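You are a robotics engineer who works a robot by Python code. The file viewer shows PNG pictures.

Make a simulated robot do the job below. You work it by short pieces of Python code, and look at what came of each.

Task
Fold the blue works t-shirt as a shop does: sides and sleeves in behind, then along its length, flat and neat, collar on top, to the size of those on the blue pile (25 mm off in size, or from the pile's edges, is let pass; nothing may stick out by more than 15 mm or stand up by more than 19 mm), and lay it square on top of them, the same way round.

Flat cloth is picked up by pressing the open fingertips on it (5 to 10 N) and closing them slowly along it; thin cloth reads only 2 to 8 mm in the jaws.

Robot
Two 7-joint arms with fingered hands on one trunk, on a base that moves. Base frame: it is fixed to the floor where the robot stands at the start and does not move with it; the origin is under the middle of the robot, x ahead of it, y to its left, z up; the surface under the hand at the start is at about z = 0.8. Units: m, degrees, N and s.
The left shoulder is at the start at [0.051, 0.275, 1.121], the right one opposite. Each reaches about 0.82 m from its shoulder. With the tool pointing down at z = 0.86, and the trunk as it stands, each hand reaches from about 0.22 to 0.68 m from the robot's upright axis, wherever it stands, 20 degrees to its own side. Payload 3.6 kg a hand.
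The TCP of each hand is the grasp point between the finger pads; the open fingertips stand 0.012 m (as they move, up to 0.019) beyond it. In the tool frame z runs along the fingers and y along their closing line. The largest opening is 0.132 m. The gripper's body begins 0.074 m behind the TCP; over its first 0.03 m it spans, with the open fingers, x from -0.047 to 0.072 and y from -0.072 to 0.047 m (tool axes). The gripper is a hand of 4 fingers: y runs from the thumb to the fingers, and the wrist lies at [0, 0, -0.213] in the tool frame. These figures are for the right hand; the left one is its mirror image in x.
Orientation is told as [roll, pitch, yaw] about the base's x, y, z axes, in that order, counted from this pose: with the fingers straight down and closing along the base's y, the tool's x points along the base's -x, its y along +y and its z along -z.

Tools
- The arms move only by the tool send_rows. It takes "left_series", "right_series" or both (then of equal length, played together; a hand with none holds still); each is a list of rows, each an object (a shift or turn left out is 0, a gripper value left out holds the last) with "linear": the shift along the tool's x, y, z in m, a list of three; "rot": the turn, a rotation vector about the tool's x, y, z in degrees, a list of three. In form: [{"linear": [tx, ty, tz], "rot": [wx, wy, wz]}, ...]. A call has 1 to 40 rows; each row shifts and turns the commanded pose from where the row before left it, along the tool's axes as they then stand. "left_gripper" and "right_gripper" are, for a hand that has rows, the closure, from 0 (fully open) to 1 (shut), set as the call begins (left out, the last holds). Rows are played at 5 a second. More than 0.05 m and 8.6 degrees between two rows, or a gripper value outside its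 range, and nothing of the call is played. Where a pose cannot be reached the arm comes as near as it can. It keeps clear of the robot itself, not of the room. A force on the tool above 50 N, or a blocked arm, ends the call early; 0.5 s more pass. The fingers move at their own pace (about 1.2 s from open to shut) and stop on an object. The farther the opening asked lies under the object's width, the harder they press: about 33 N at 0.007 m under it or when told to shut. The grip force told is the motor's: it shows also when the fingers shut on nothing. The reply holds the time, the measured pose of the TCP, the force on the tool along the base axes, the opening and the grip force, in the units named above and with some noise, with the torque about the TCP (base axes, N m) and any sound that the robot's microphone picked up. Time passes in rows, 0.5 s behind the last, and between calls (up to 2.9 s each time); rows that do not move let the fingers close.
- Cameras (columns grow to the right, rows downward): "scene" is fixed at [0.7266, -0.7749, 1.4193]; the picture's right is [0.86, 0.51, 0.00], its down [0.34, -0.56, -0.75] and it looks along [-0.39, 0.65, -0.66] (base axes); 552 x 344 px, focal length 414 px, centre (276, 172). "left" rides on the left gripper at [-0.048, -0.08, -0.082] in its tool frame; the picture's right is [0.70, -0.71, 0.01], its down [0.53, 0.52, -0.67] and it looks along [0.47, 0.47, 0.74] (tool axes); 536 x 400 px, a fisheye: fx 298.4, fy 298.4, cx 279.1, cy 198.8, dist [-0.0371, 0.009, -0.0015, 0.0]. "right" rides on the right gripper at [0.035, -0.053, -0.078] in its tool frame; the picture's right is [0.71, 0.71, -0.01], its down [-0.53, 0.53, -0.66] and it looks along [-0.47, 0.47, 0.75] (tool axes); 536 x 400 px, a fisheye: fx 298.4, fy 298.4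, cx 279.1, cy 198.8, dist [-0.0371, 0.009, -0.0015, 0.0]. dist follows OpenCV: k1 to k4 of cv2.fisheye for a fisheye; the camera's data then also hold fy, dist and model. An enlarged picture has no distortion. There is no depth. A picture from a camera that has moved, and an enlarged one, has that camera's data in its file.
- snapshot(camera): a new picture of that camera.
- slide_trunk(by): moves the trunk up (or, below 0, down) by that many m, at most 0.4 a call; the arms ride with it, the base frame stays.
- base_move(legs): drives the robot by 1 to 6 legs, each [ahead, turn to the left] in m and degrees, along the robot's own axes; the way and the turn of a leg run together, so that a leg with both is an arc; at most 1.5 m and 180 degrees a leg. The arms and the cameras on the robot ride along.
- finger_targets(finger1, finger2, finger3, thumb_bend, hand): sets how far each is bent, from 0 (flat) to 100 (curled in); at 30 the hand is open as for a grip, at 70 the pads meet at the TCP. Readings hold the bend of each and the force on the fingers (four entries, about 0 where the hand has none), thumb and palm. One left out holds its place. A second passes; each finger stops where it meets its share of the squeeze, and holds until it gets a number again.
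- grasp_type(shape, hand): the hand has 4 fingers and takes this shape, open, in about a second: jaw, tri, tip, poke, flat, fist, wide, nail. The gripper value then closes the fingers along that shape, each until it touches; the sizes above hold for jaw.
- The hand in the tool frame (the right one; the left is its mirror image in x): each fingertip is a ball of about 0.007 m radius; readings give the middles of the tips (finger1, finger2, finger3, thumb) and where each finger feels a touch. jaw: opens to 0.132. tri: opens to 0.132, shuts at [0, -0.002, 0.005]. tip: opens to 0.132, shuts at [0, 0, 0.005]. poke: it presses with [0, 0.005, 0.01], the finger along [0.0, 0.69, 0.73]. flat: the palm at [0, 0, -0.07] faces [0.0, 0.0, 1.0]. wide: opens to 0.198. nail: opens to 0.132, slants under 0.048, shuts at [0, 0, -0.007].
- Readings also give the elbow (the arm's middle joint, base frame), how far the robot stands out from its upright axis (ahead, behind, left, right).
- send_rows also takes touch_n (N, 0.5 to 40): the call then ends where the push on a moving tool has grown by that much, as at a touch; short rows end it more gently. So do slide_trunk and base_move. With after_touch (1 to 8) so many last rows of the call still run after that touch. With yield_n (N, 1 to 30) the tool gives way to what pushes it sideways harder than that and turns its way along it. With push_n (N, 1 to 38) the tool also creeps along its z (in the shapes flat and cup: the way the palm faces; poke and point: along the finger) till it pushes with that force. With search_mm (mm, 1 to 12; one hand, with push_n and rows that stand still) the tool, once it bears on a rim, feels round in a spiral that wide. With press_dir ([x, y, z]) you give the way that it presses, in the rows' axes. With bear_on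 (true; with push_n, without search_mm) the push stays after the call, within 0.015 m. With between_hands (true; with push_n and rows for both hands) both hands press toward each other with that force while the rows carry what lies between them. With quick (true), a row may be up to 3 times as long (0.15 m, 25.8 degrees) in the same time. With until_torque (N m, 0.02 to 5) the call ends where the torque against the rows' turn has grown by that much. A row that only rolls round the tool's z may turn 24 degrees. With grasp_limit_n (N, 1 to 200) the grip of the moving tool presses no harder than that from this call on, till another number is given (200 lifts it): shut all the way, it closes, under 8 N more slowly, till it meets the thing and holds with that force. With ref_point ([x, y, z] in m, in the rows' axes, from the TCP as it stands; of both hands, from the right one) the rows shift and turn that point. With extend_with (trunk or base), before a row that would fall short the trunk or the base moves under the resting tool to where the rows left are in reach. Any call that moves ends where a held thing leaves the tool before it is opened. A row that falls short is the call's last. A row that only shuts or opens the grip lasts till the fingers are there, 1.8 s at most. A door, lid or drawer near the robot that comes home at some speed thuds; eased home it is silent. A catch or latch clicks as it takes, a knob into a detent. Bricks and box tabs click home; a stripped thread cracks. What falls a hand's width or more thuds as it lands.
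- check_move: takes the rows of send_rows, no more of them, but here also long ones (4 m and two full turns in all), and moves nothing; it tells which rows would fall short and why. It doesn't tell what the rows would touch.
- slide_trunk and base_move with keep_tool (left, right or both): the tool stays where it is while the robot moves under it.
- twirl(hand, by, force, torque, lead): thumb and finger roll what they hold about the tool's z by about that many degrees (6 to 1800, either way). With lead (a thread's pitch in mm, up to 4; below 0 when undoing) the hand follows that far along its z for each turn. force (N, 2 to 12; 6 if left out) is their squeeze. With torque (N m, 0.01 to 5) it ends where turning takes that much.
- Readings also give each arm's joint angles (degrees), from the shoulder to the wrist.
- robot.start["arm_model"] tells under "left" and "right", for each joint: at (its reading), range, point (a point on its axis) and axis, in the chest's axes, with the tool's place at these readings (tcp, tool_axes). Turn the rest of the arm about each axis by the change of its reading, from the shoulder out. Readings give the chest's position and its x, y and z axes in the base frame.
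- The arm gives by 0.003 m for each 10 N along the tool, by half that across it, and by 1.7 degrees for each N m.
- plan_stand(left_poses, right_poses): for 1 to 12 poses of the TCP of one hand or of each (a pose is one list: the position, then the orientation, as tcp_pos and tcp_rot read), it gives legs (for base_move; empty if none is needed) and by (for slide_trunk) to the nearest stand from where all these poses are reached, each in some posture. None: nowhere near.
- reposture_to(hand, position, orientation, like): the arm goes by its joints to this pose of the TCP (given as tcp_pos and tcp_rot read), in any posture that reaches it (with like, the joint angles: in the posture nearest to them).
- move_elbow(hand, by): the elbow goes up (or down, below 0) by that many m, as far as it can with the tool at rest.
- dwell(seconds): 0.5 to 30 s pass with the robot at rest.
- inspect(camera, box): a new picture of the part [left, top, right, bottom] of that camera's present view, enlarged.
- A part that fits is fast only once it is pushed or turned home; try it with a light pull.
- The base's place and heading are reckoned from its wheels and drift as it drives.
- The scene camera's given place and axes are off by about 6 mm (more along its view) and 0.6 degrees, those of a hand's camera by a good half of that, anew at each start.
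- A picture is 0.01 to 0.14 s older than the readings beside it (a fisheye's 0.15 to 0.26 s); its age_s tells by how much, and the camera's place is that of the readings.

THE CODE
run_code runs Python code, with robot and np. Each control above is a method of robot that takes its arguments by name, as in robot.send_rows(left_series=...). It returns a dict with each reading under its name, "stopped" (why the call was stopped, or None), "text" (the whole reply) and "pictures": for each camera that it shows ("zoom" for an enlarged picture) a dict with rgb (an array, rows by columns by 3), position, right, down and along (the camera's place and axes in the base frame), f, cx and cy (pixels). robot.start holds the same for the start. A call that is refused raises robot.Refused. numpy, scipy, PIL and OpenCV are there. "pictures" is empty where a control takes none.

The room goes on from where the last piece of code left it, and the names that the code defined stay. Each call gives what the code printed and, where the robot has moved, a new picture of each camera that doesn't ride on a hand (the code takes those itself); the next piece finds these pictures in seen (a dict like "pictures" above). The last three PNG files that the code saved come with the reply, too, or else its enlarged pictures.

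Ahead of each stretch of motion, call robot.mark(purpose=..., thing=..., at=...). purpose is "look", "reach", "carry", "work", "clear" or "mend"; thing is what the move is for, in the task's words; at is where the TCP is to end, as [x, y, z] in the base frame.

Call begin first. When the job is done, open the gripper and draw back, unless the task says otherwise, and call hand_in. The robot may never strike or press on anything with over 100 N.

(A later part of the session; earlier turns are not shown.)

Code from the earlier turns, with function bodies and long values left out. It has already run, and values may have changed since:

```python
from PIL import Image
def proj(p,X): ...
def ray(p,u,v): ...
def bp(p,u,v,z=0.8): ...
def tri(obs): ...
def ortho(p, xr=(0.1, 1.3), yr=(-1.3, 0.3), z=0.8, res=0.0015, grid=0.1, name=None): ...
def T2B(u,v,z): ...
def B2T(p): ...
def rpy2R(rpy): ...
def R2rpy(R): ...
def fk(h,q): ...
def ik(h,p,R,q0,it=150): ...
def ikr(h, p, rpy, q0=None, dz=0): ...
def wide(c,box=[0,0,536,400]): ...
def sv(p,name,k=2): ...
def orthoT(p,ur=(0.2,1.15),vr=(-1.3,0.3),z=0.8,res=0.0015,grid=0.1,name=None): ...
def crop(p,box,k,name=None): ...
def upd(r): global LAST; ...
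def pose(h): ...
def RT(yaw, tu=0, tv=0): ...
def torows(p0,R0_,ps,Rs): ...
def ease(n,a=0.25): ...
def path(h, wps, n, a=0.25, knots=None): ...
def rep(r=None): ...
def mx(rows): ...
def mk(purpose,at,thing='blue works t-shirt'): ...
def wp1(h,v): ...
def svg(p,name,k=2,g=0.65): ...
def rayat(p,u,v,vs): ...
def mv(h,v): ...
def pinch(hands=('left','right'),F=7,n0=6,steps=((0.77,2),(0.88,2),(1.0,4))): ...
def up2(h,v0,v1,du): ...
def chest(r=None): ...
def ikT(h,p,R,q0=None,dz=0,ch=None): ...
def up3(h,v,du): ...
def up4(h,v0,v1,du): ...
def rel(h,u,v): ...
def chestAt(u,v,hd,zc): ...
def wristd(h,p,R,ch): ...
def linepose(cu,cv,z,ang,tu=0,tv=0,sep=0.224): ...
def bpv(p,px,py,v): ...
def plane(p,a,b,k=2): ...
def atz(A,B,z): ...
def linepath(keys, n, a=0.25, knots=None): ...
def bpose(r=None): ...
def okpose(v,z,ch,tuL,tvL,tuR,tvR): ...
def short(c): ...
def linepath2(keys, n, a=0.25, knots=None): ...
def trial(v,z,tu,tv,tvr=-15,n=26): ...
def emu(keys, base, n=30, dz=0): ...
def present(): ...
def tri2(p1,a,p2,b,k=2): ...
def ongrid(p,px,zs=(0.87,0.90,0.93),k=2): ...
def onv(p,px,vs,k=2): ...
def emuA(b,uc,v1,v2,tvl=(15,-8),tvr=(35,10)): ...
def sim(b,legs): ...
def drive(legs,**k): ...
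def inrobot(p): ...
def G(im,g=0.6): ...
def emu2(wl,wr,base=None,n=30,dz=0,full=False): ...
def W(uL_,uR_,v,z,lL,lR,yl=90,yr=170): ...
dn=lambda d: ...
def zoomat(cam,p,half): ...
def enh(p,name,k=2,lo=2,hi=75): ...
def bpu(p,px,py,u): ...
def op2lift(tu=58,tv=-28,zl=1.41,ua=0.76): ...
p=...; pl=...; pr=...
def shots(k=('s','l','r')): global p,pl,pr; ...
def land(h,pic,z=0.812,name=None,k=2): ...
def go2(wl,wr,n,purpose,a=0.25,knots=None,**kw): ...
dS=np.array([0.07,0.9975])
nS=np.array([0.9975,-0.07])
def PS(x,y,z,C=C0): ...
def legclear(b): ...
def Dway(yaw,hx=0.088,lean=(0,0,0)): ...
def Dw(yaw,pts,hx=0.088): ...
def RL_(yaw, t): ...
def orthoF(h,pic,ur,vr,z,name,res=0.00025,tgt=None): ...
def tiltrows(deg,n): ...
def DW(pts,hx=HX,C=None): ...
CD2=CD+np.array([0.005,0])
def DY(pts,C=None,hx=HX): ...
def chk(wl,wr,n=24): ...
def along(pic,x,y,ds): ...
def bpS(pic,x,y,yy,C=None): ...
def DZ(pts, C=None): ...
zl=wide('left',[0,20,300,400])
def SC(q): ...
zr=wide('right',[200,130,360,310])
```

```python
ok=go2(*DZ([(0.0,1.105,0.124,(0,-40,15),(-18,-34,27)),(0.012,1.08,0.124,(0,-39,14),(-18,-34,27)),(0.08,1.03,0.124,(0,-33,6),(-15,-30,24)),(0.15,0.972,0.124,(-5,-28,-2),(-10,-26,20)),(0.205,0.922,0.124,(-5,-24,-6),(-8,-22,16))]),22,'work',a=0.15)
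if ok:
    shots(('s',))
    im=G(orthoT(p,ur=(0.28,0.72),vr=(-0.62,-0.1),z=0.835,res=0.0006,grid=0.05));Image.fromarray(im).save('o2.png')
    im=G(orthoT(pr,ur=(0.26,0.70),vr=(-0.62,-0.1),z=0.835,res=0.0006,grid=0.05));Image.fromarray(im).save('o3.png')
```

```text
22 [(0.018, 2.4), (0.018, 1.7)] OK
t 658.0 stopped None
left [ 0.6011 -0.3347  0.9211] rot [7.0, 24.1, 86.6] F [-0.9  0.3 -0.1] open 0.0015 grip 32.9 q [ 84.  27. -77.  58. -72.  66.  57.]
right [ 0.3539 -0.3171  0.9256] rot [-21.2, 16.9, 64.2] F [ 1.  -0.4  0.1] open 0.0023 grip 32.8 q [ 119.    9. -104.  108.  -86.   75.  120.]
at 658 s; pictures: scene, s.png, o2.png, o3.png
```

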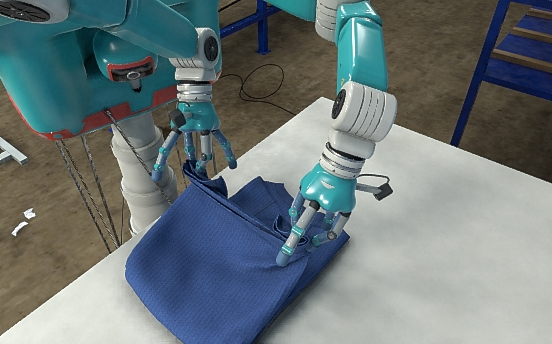

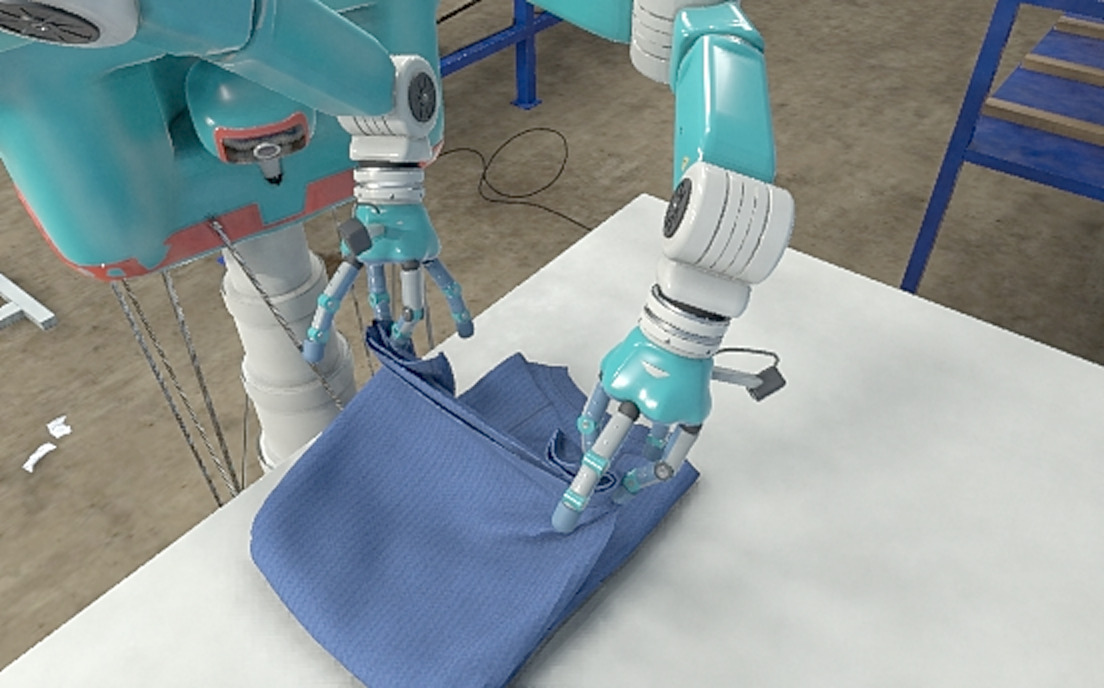

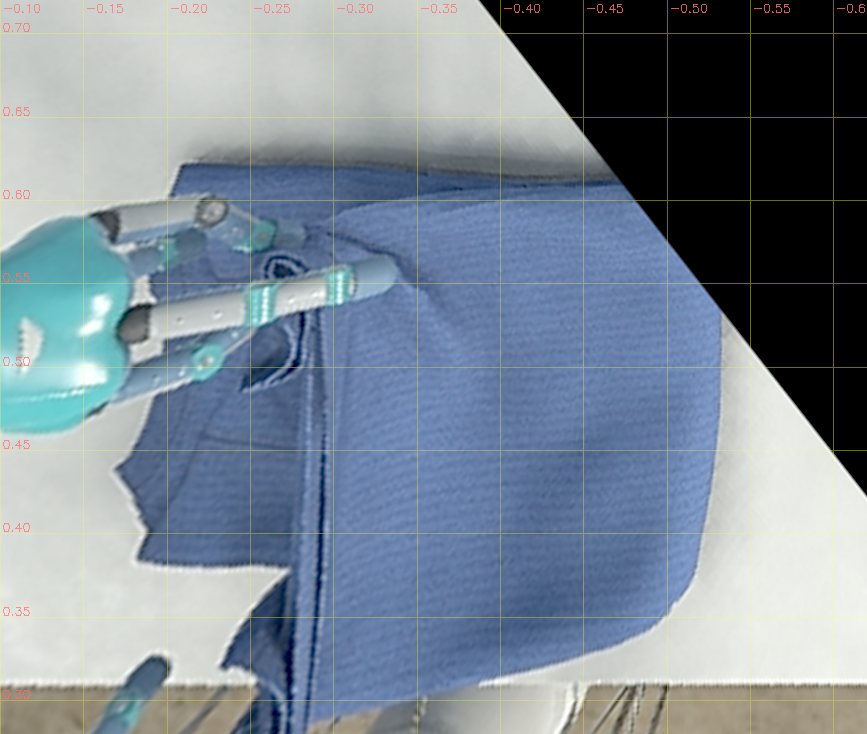

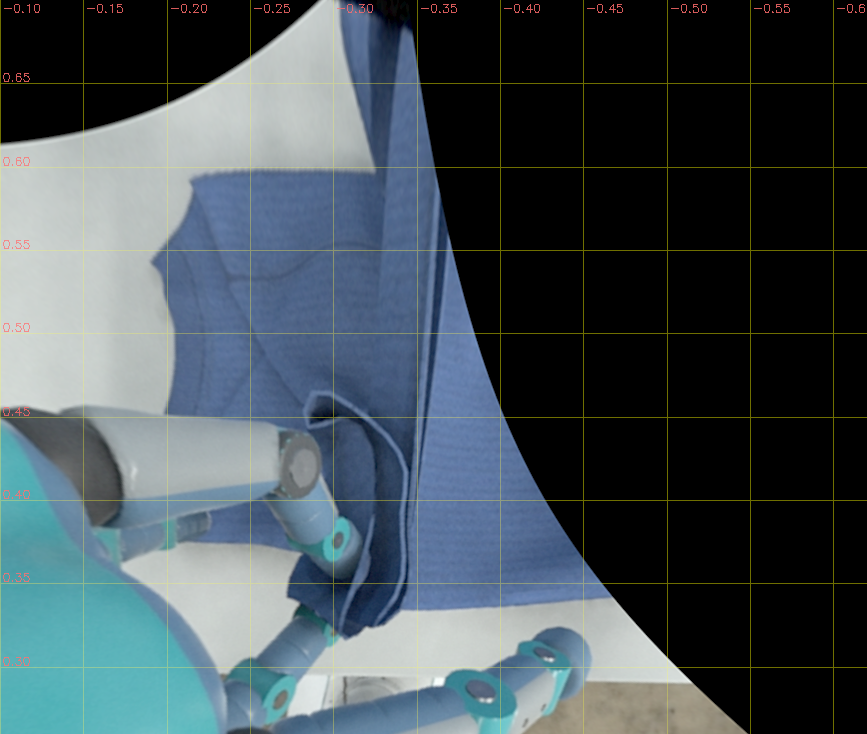

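```python
CD3=CD2+0.004*nS
ok=go2(*DZ([(0.243,0.887,0.124,(-3,-20,-7),(-4,-19,13)),(0.268,0.860,0.123,(5,-15,-7),(5,-15,10))],C=CD3),9,'work')
if ok:
    shots(('s',))
    im=G(orthoT(p,ur=(0.28,0.72),vr=(-0.62,-0.1),z=0.83,res=0.0006,grid=0.05));Image.fromarray(im).save('o2.png')
    svg(pr,'r.png')
```

```text
9 [(0.013, 3.4), (0.013, 3.9)] OK
t 660.3 stopped None
left [ 0.6093 -0.2705  0.8597] rot [4.9, 15.5, 75.4] F [-0.8 -0.1  0.2] open 0.0015 grip 32.8 q [ 80.  28. -81.  55. -75.  70.  43.]
right [ 0.3636 -0.2543  0.8638] rot [-9.8, 15.1, 81.4] F [ 0.4 -0.3  0. ] open 0.0023 grip 33.3 q [104.   1. -98.  92. -92.  78.  98.]
at 661 s; pictures: scene, s.png, o2.png, r.png
```

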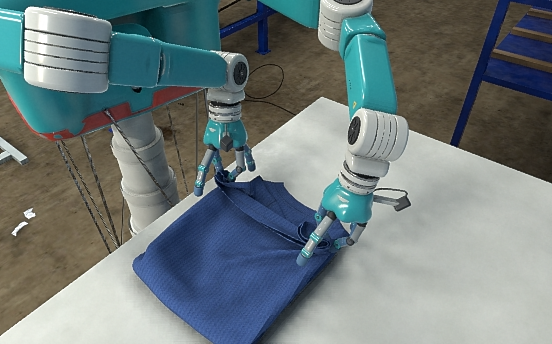

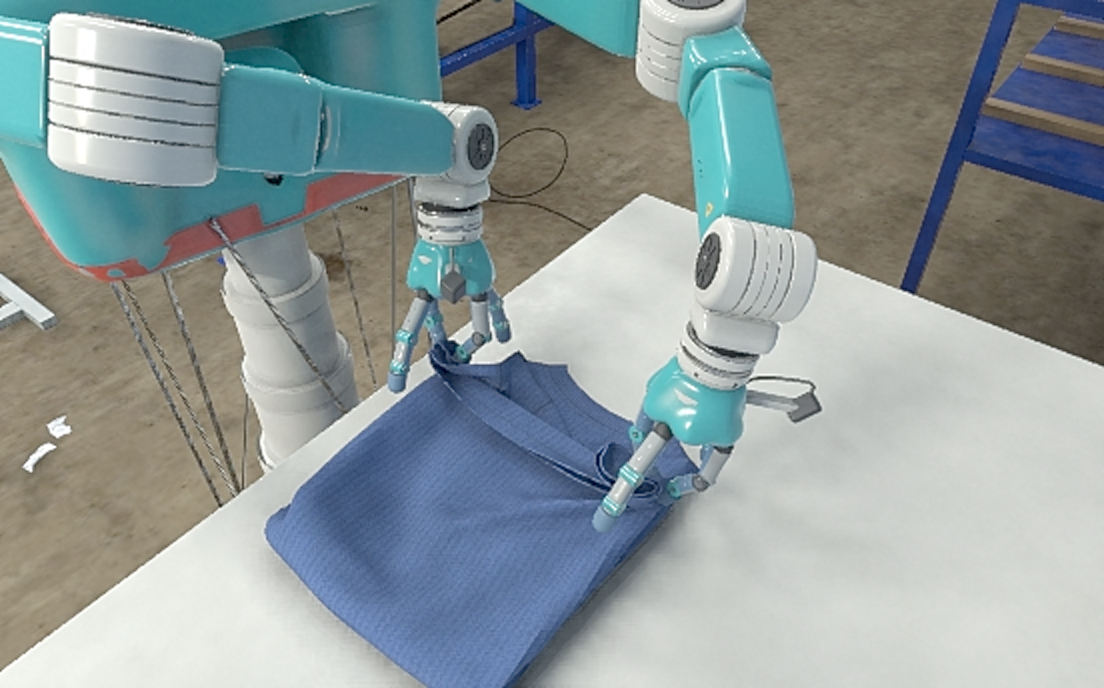

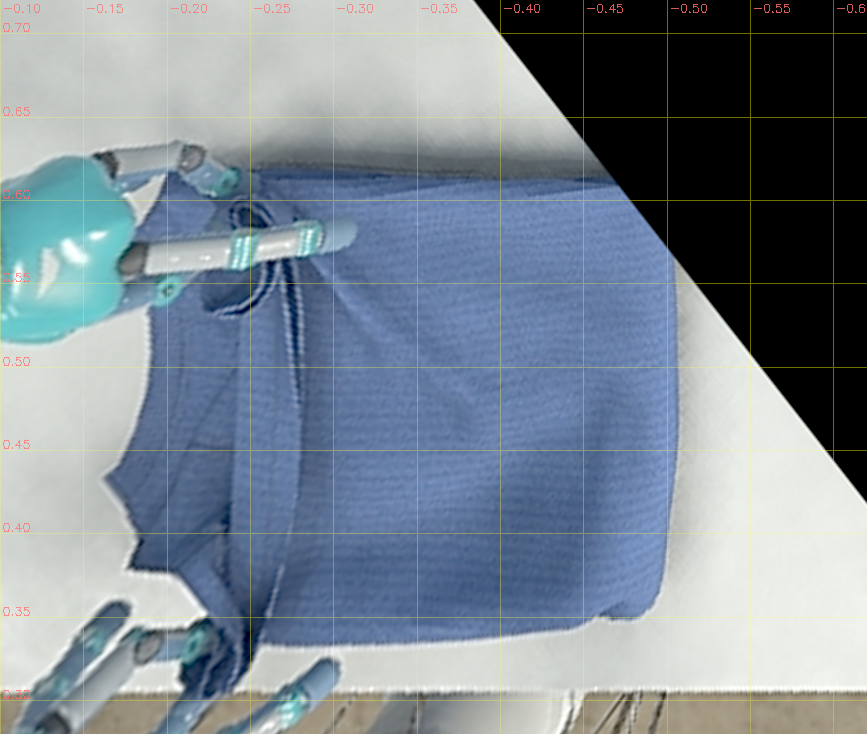

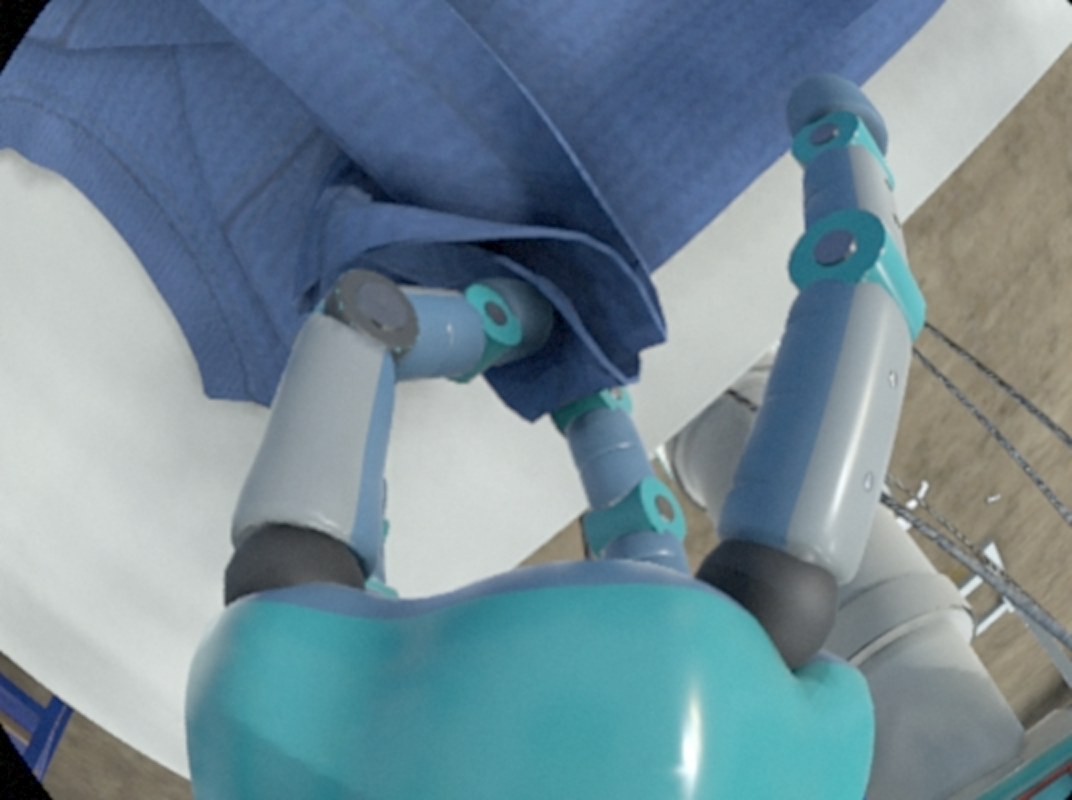

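```python
ok=go2(*DZ([(0.270,0.858,0.120,(40,-8,2),(40,-8,-1)),(0.276,0.855,0.118,(72,-3,7),(72,-3,-7)),(0.286,0.853,0.117,(108,0,6),(108,0,-6))],C=CD3),17,'work',a=0.15,knots=np.linspace(0,1,4))
if ok:
    shots(('l','r'))
    zs=wide('scene',[120,140,390,344]);svg(zs,'zs.png',k=2)
```

```text
17 [(0.002, 7.9), (0.002, 8.1)] OK
t 664.8 stopped None
left [ 0.6045 -0.2526  0.8533] rot [2.4, -5.9, -29.5] F [-0.8 -0.1 -0.2] open 0.0015 grip 32.9 q [ 85.  29. -90.  68. -92.  70. -42.]
right [ 0.3712 -0.2361  0.8573] rot [-0.8, -5.5, -172.9] F [ 0.7 -0.3  0.1] open 0.0019 grip 32.8 q [ 92.   7. -90.  85. -85.  74. -23.]
at 665 s; pictures: scene, l.png, r.png, zs.png
```

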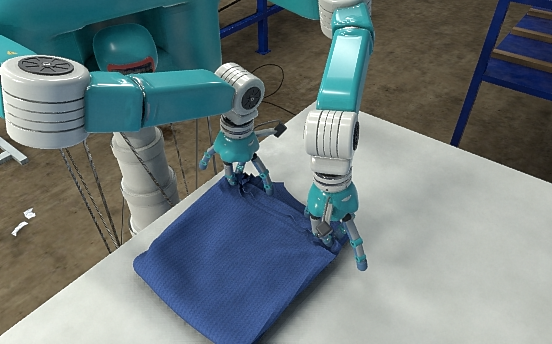

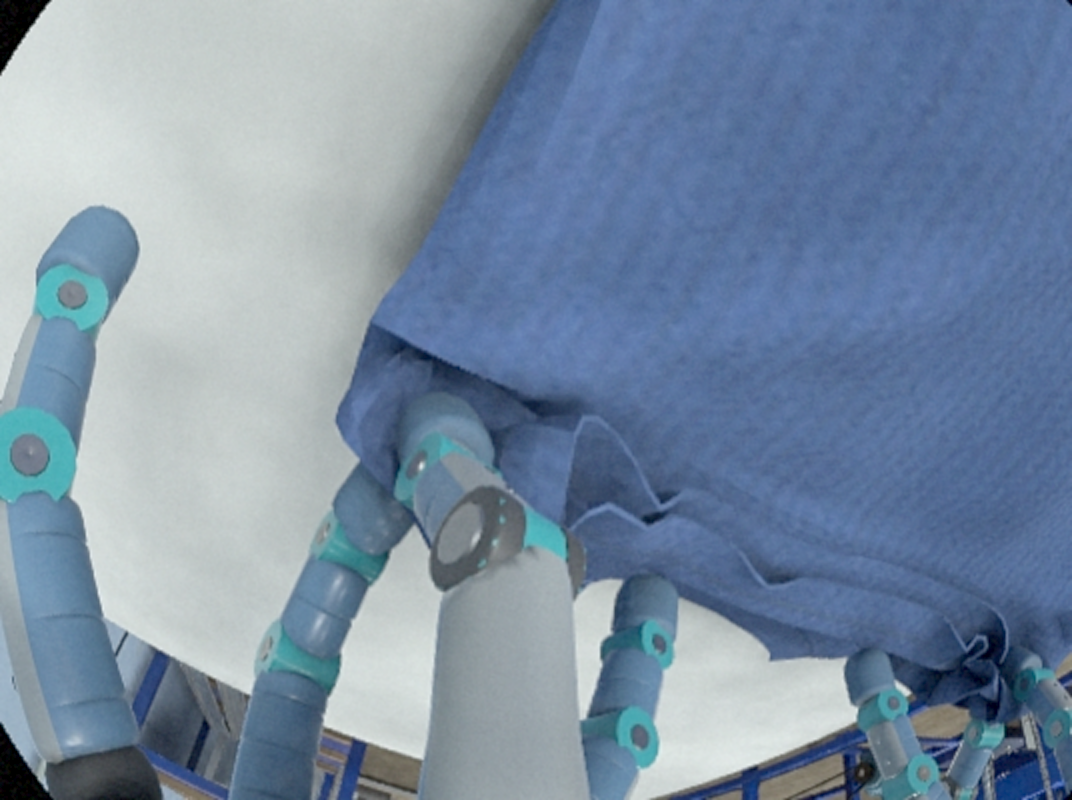

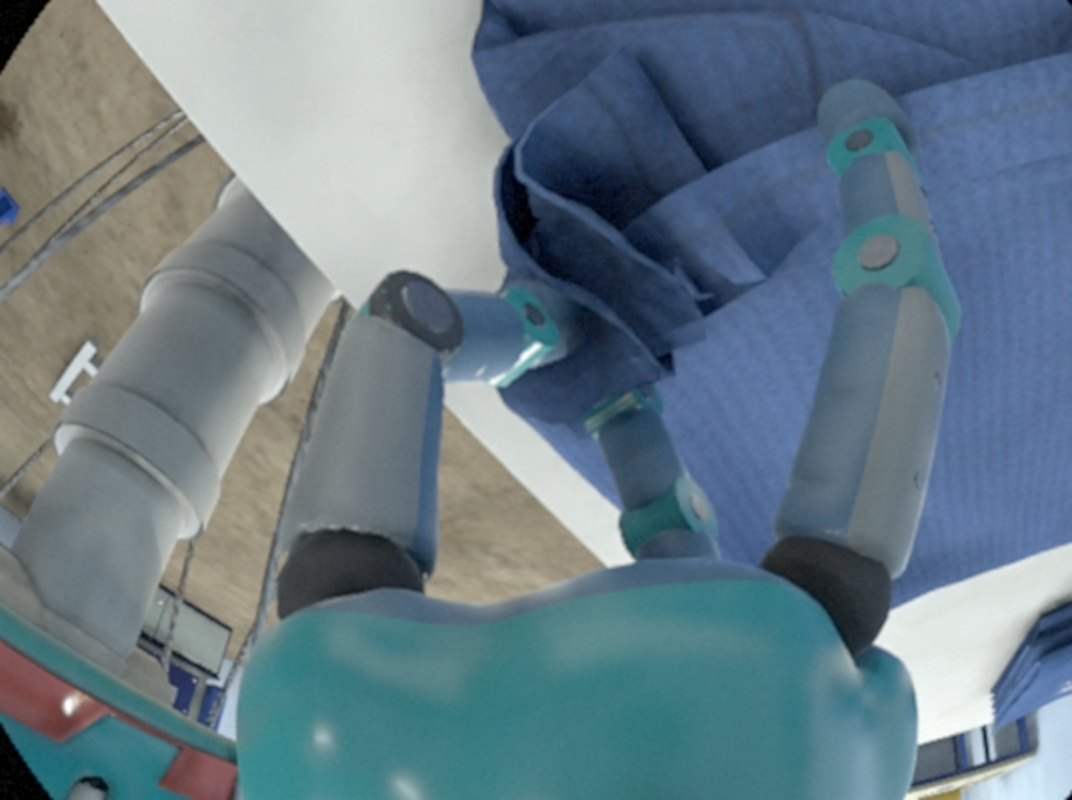

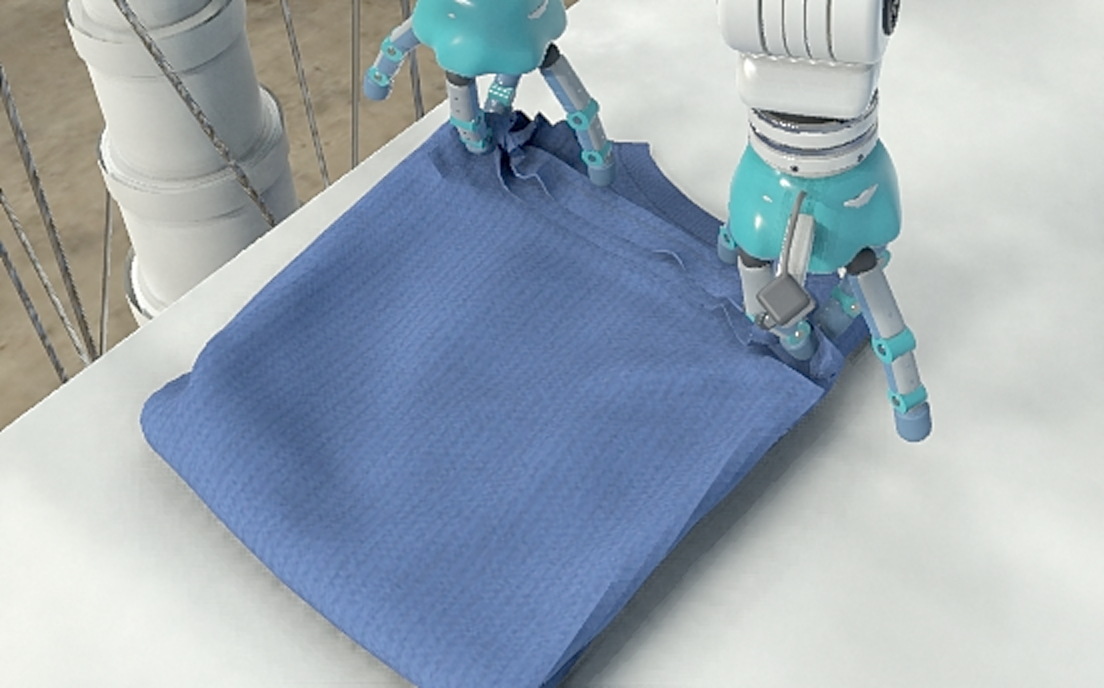

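```python
ok=go2(*DZ([(0.311,0.848,0.119,(150,0,0),(150,0,0))],C=CD3),9,'work')
if ok:
    shots(('l','r'))
    zs=wide('scene',[120,140,390,344]);svg(zs,'zs.png',k=2)
```

```text
9 [(0.004, 6.2), (0.004, 6.2)] OK
t 667.0 stopped None
left [ 0.6086 -0.228   0.8474] rot [0.1, -0.1, -71.3] F [-0.5 -0.8 -0.3] open 0.0019 grip 33.2 q [ 83.  30. -88.  63. -86.  73. -92.]
right [ 0.3712 -0.2108  0.8518] rot [0.1, 0.2, -131.4] F [ 0.5 -0.1  0.3] open 0.0019 grip 32.7 q [ 94.   4. -91.  86. -91.  72. -59.]
at 667 s; pictures: scene, l.png, r.png, zs.png
```

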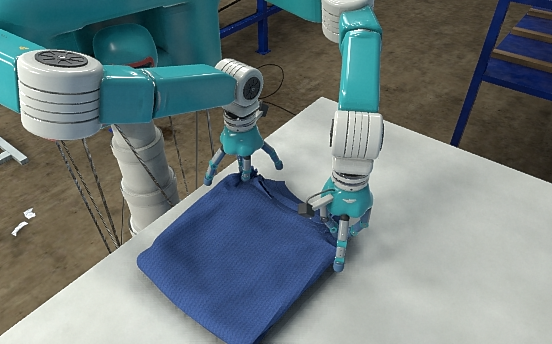

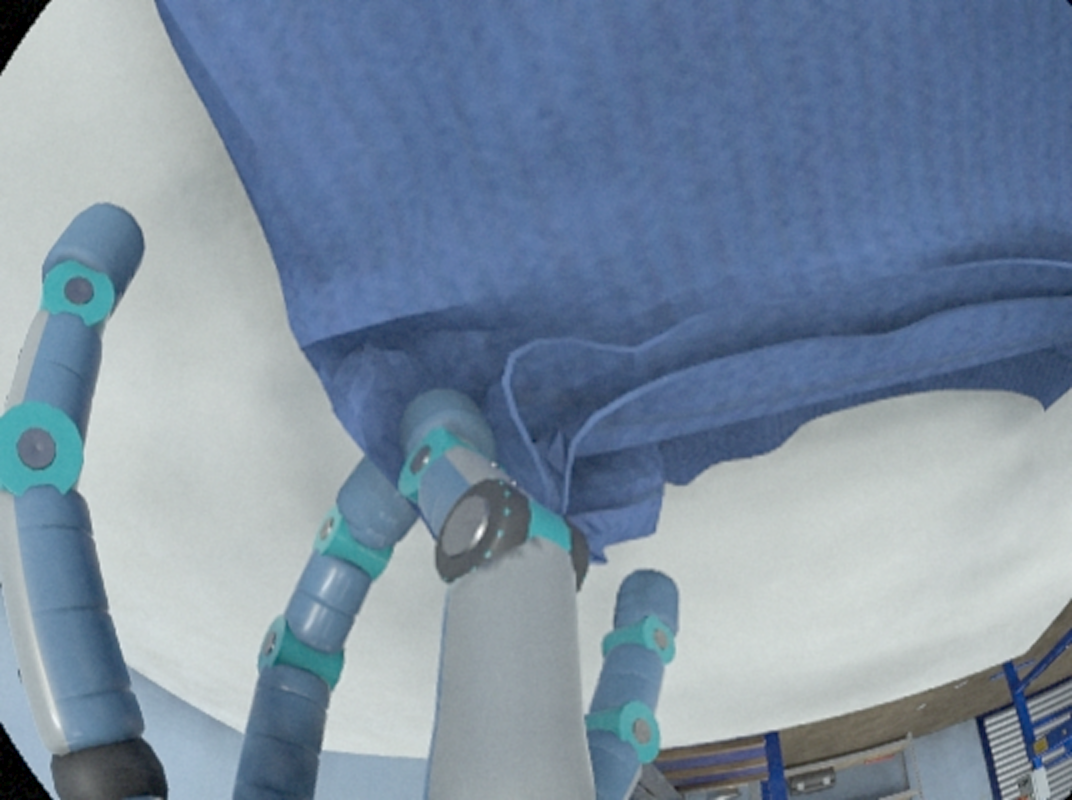

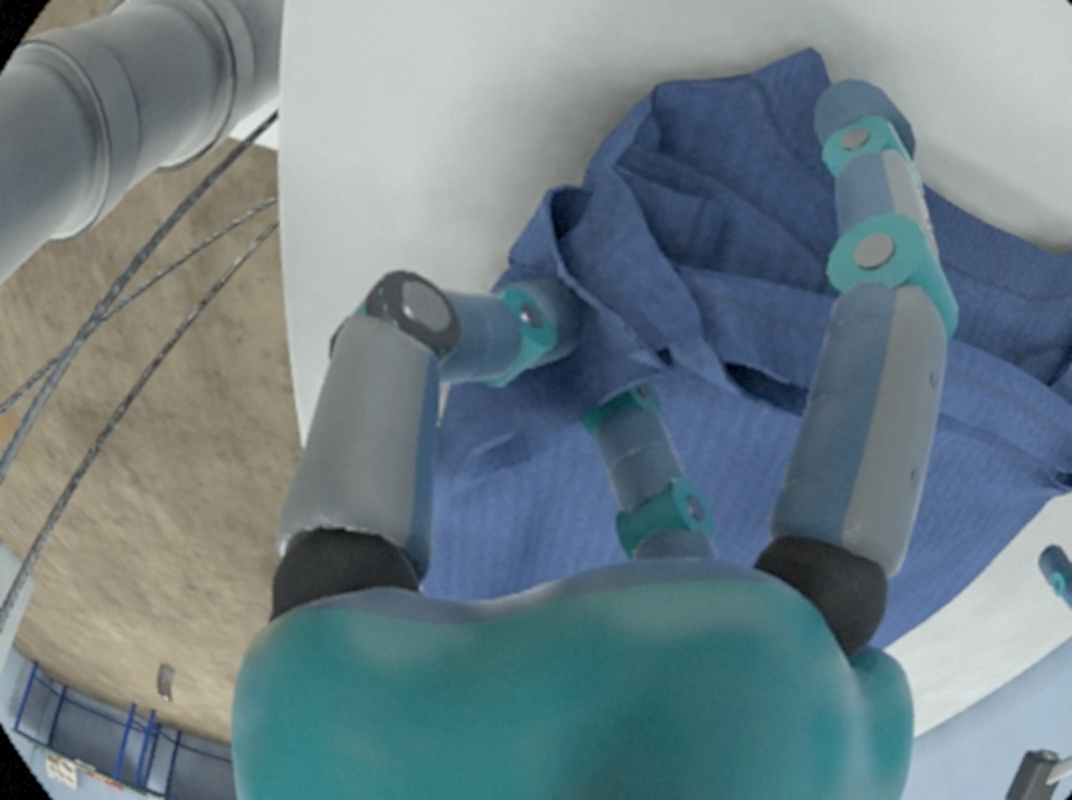

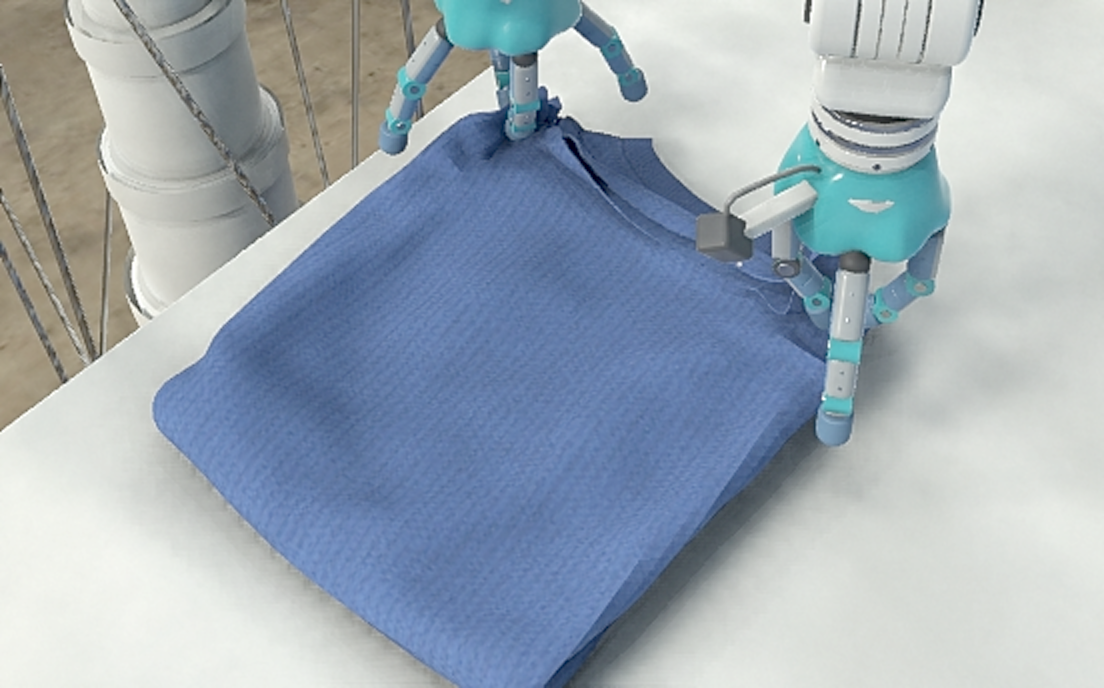

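```python
ok=go2(*DZ([(0.322,0.843,0.137,(150,0,0),(150,0,0)),(0.343,0.838,0.165,(150,0,0),(150,0,0)),(0.357,0.845,0.182,(150,0,0),(150,0,0)),(0.36,0.93,0.165,(140,0,0),(140,0,0))],C=CD3),16,'clear',a=0.15,knots=[0,.2,.48,.66,1],left_gripper=0.78,right_gripper=0.78)
if ok:
    shots(('l','r'))
    zs=wide('scene',[120,140,390,344]);svg(zs,'zs.png',k=2)
```

```text
16 [(0.024, 2.2), (0.024, 2.2)] OK
t 671.4 stopped None
left [ 0.658  -0.1814  0.9302] rot [0.0, 0.0, -61.2] F [ 0.3 -0.5  0.1] open 0.0304 grip 0.1 q [ 88.  36. -85.  56. -81.  81. -93.]
right [ 0.3286 -0.1595  0.9351] rot [-0.2, -0.2, -141.1] F [ 0.1  0.  -0.1] open 0.0289 grip 0.1 q [ 92.  -3. -73.  87. -95.  91. -42.]
at 671 s; pictures: scene, l.png, r.png, zs.png
```

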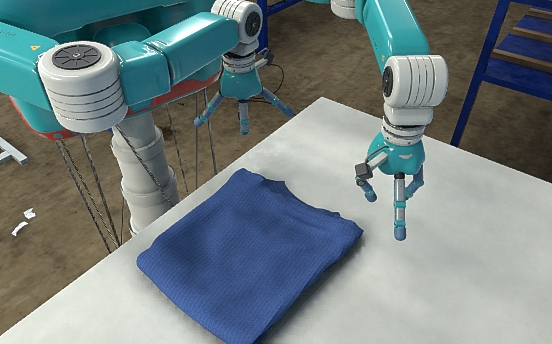

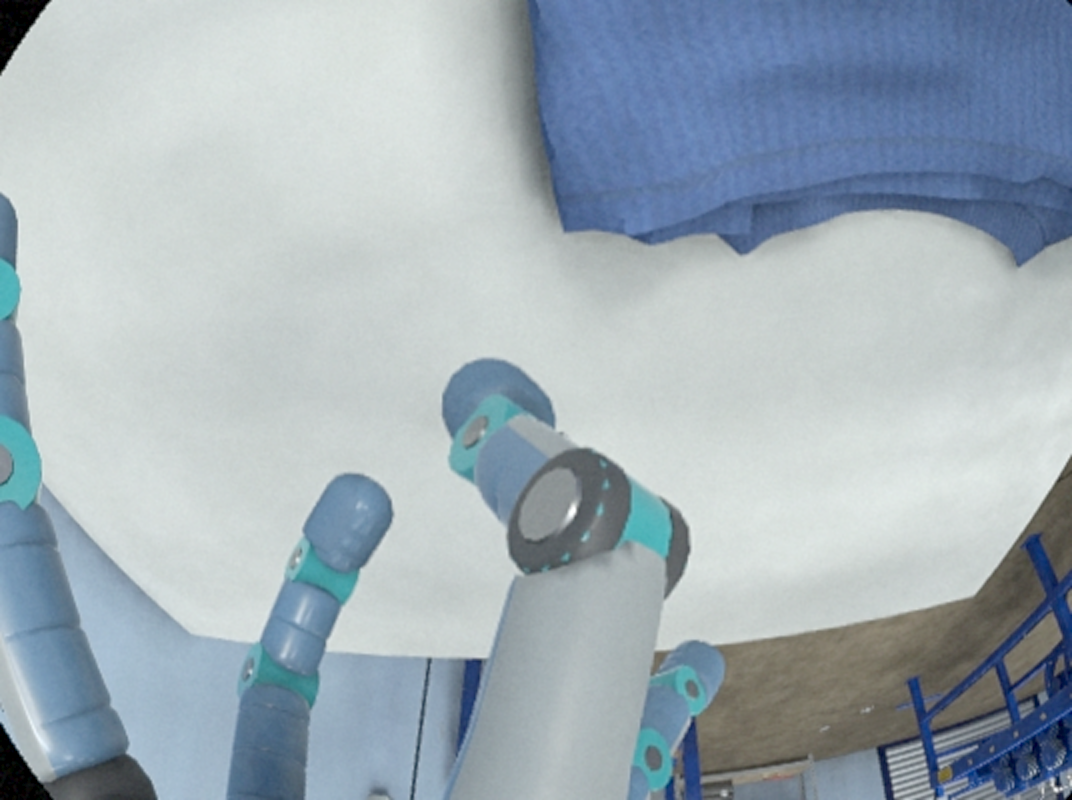

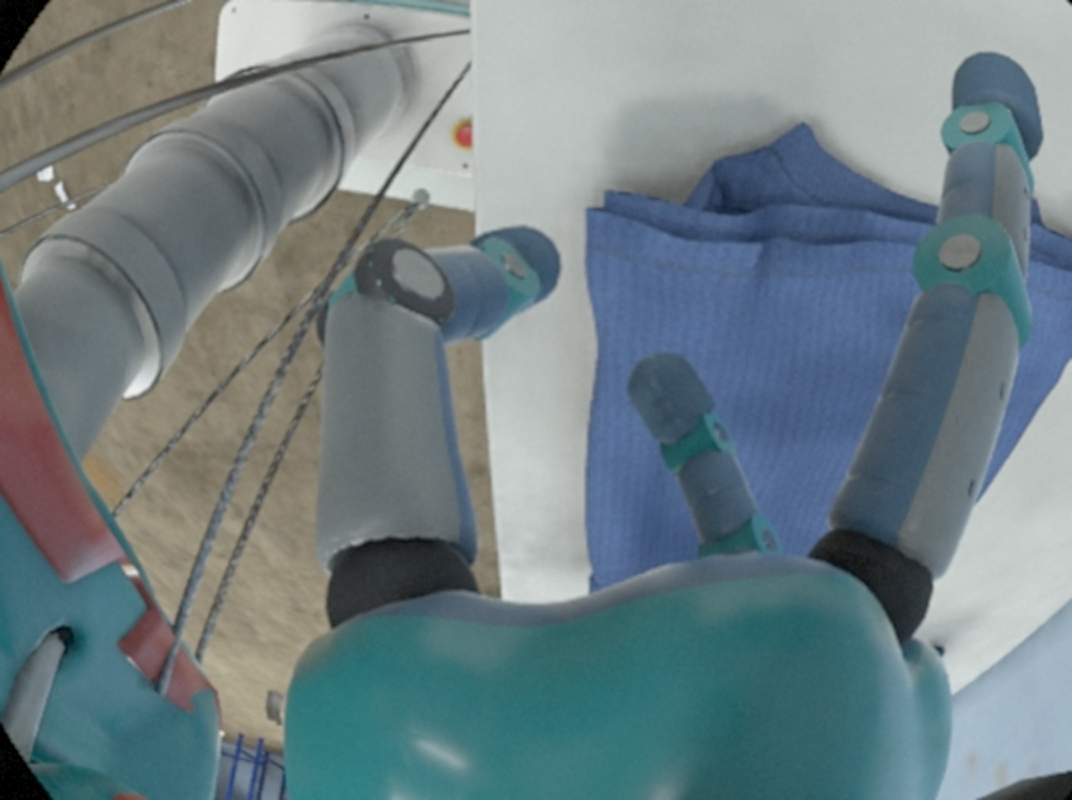

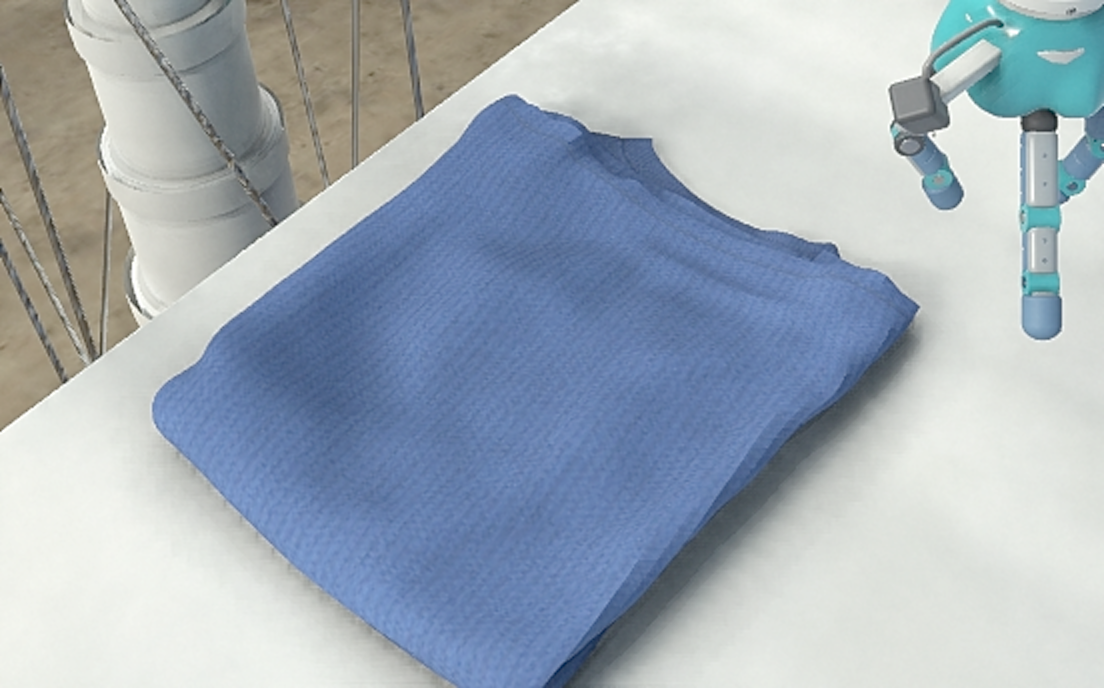

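```python
svg(p,'s.png')
im=G(orthoT(p,ur=(0.28,0.72),vr=(-0.58,-0.1),z=0.825,res=0.0005,grid=0.05));Image.fromarray(im).save('o2.png')
a=G(orthoT(pl,ur=(0.30,0.70),vr=(-0.34,-0.1),z=0.82,res=0.0005,grid=0.02));b=G(orthoT(pr,ur=(0.30,0.70),vr=(-0.34,-0.1),z=0.82,res=0.0005,grid=0.02))
Image.fromarray(np.hstack([a,b])).save('o3.png')
```

```text
at 671 s; pictures: s.png, o2.png, o3.png
```

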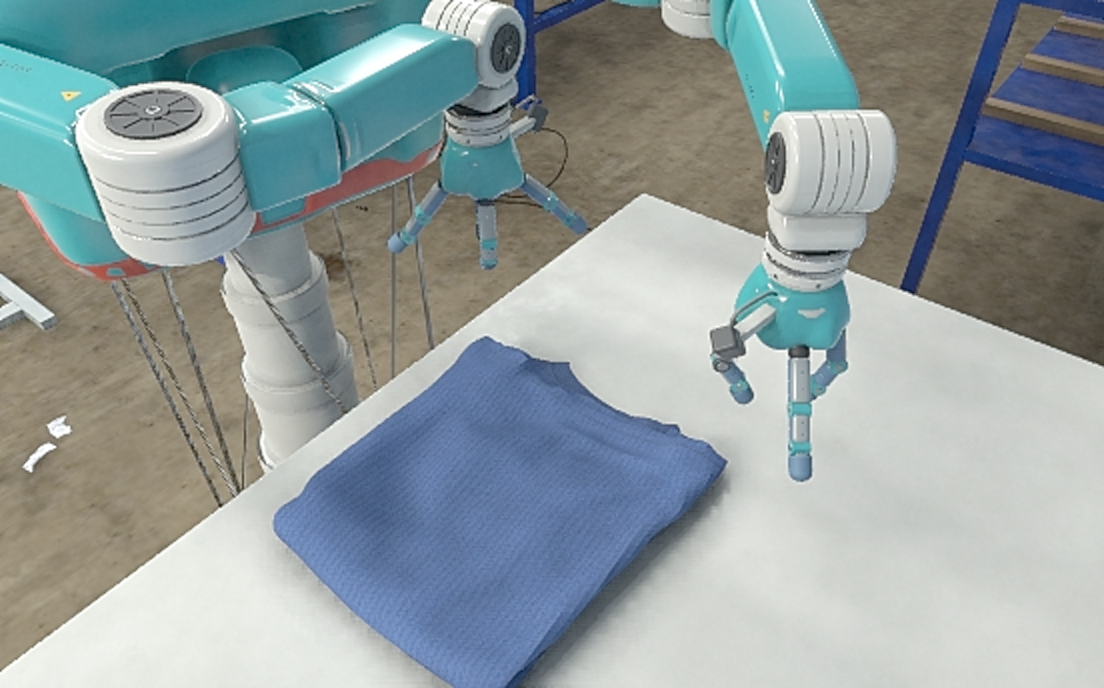

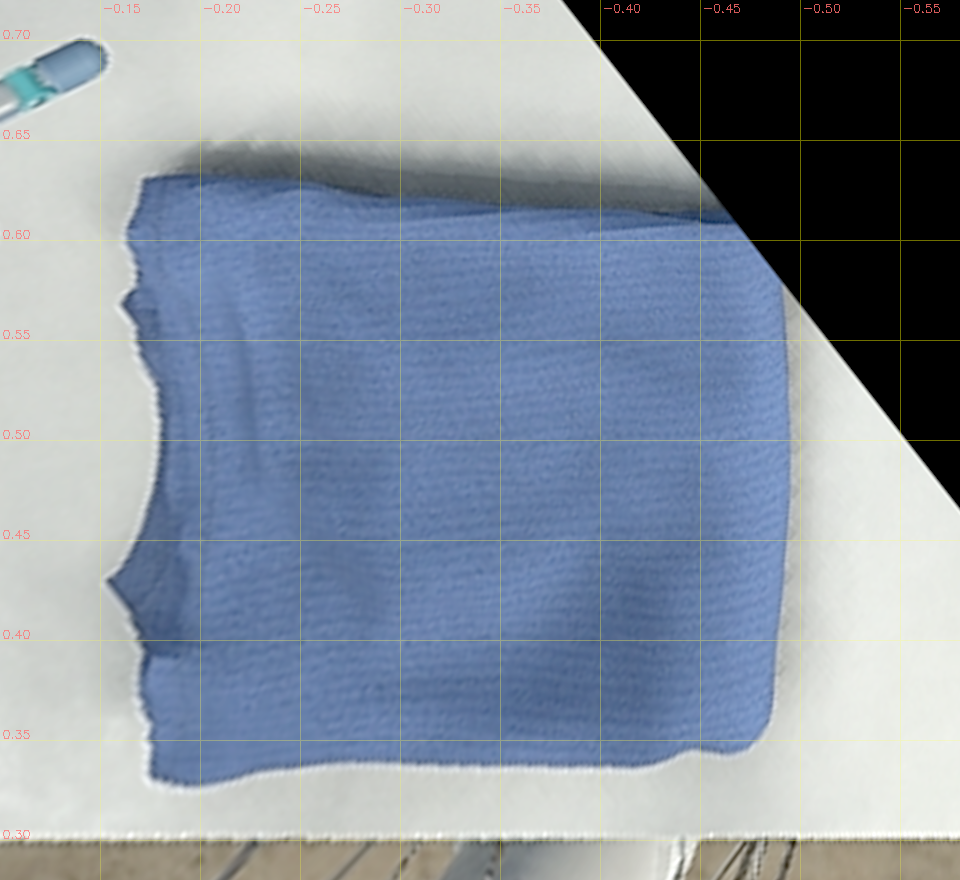

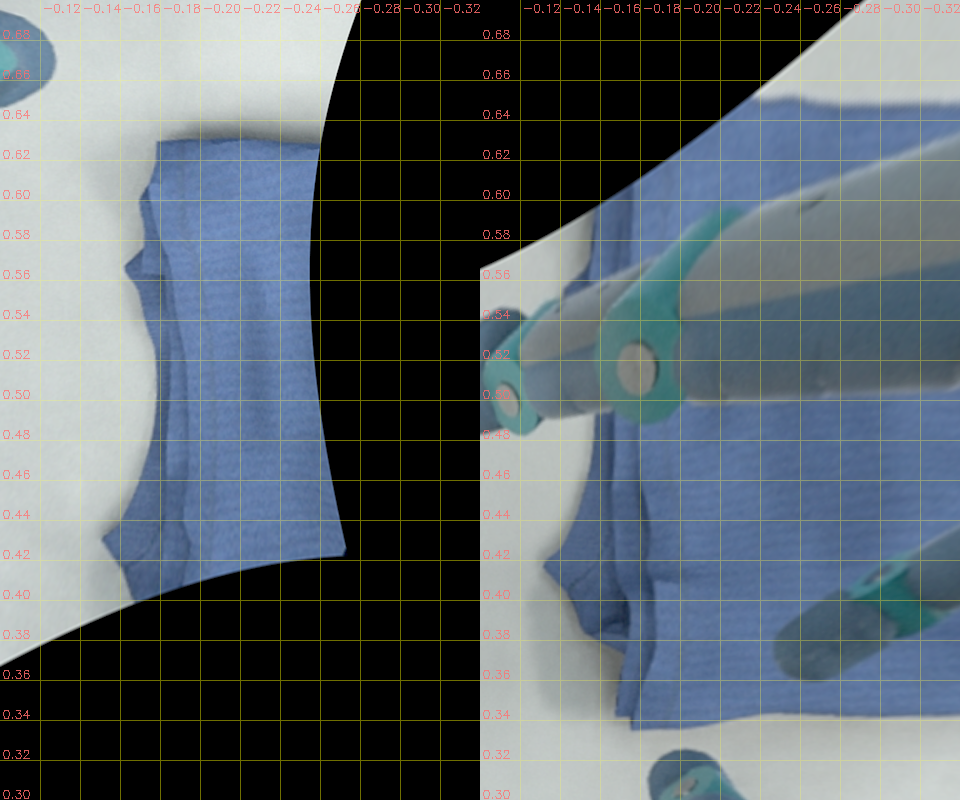

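```python
zr=wide('right',[270,40,450,200]);svg(zr,'zr.png',k=2,g=0.55)
zl=wide('left',[250,30,536,190]);svg(zl,'zl.png',k=2,g=0.55)
zs=wide('scene',[215,155,375,255]);svg(zs,'zs.png',k=2,g=0.55)
print('lcam',B2T(np.array(pl['position'])).round(3),'rcam',B2T(np.array(pr['position'])).round(3))
print('near tip',tri2(pl,(1022,267),pr,(805,124)),tri2(p,(568,362),pr,(805,124)))
print('far tip',tri2(pl,(745,254),p,(677,425)))
print('far hem corner',tri2(pl,(565,231),p,(727,461)))
print('near hem corner',tri2(pr,(606,192),p,(488,336)))
```

```text
lcam [ 0.616 -0.268  1.007] rcam [ 0.322 -0.079  1.035]
near tip (array([ 0.42 , -0.139,  0.81 ]), np.float64(0.011)) (array([ 0.421, -0.137,  0.808]), np.float64(0.006))
far tip (array([ 0.57 , -0.167,  0.83 ]), np.float64(0.005))
far hem corner (array([ 0.631, -0.18 ,  0.83 ]), np.float64(0.008))
near hem corner (array([ 0.338, -0.171,  0.823]), np.float64(0.011))
at 671 s; pictures: zr.png, zl.png, zs.png
```

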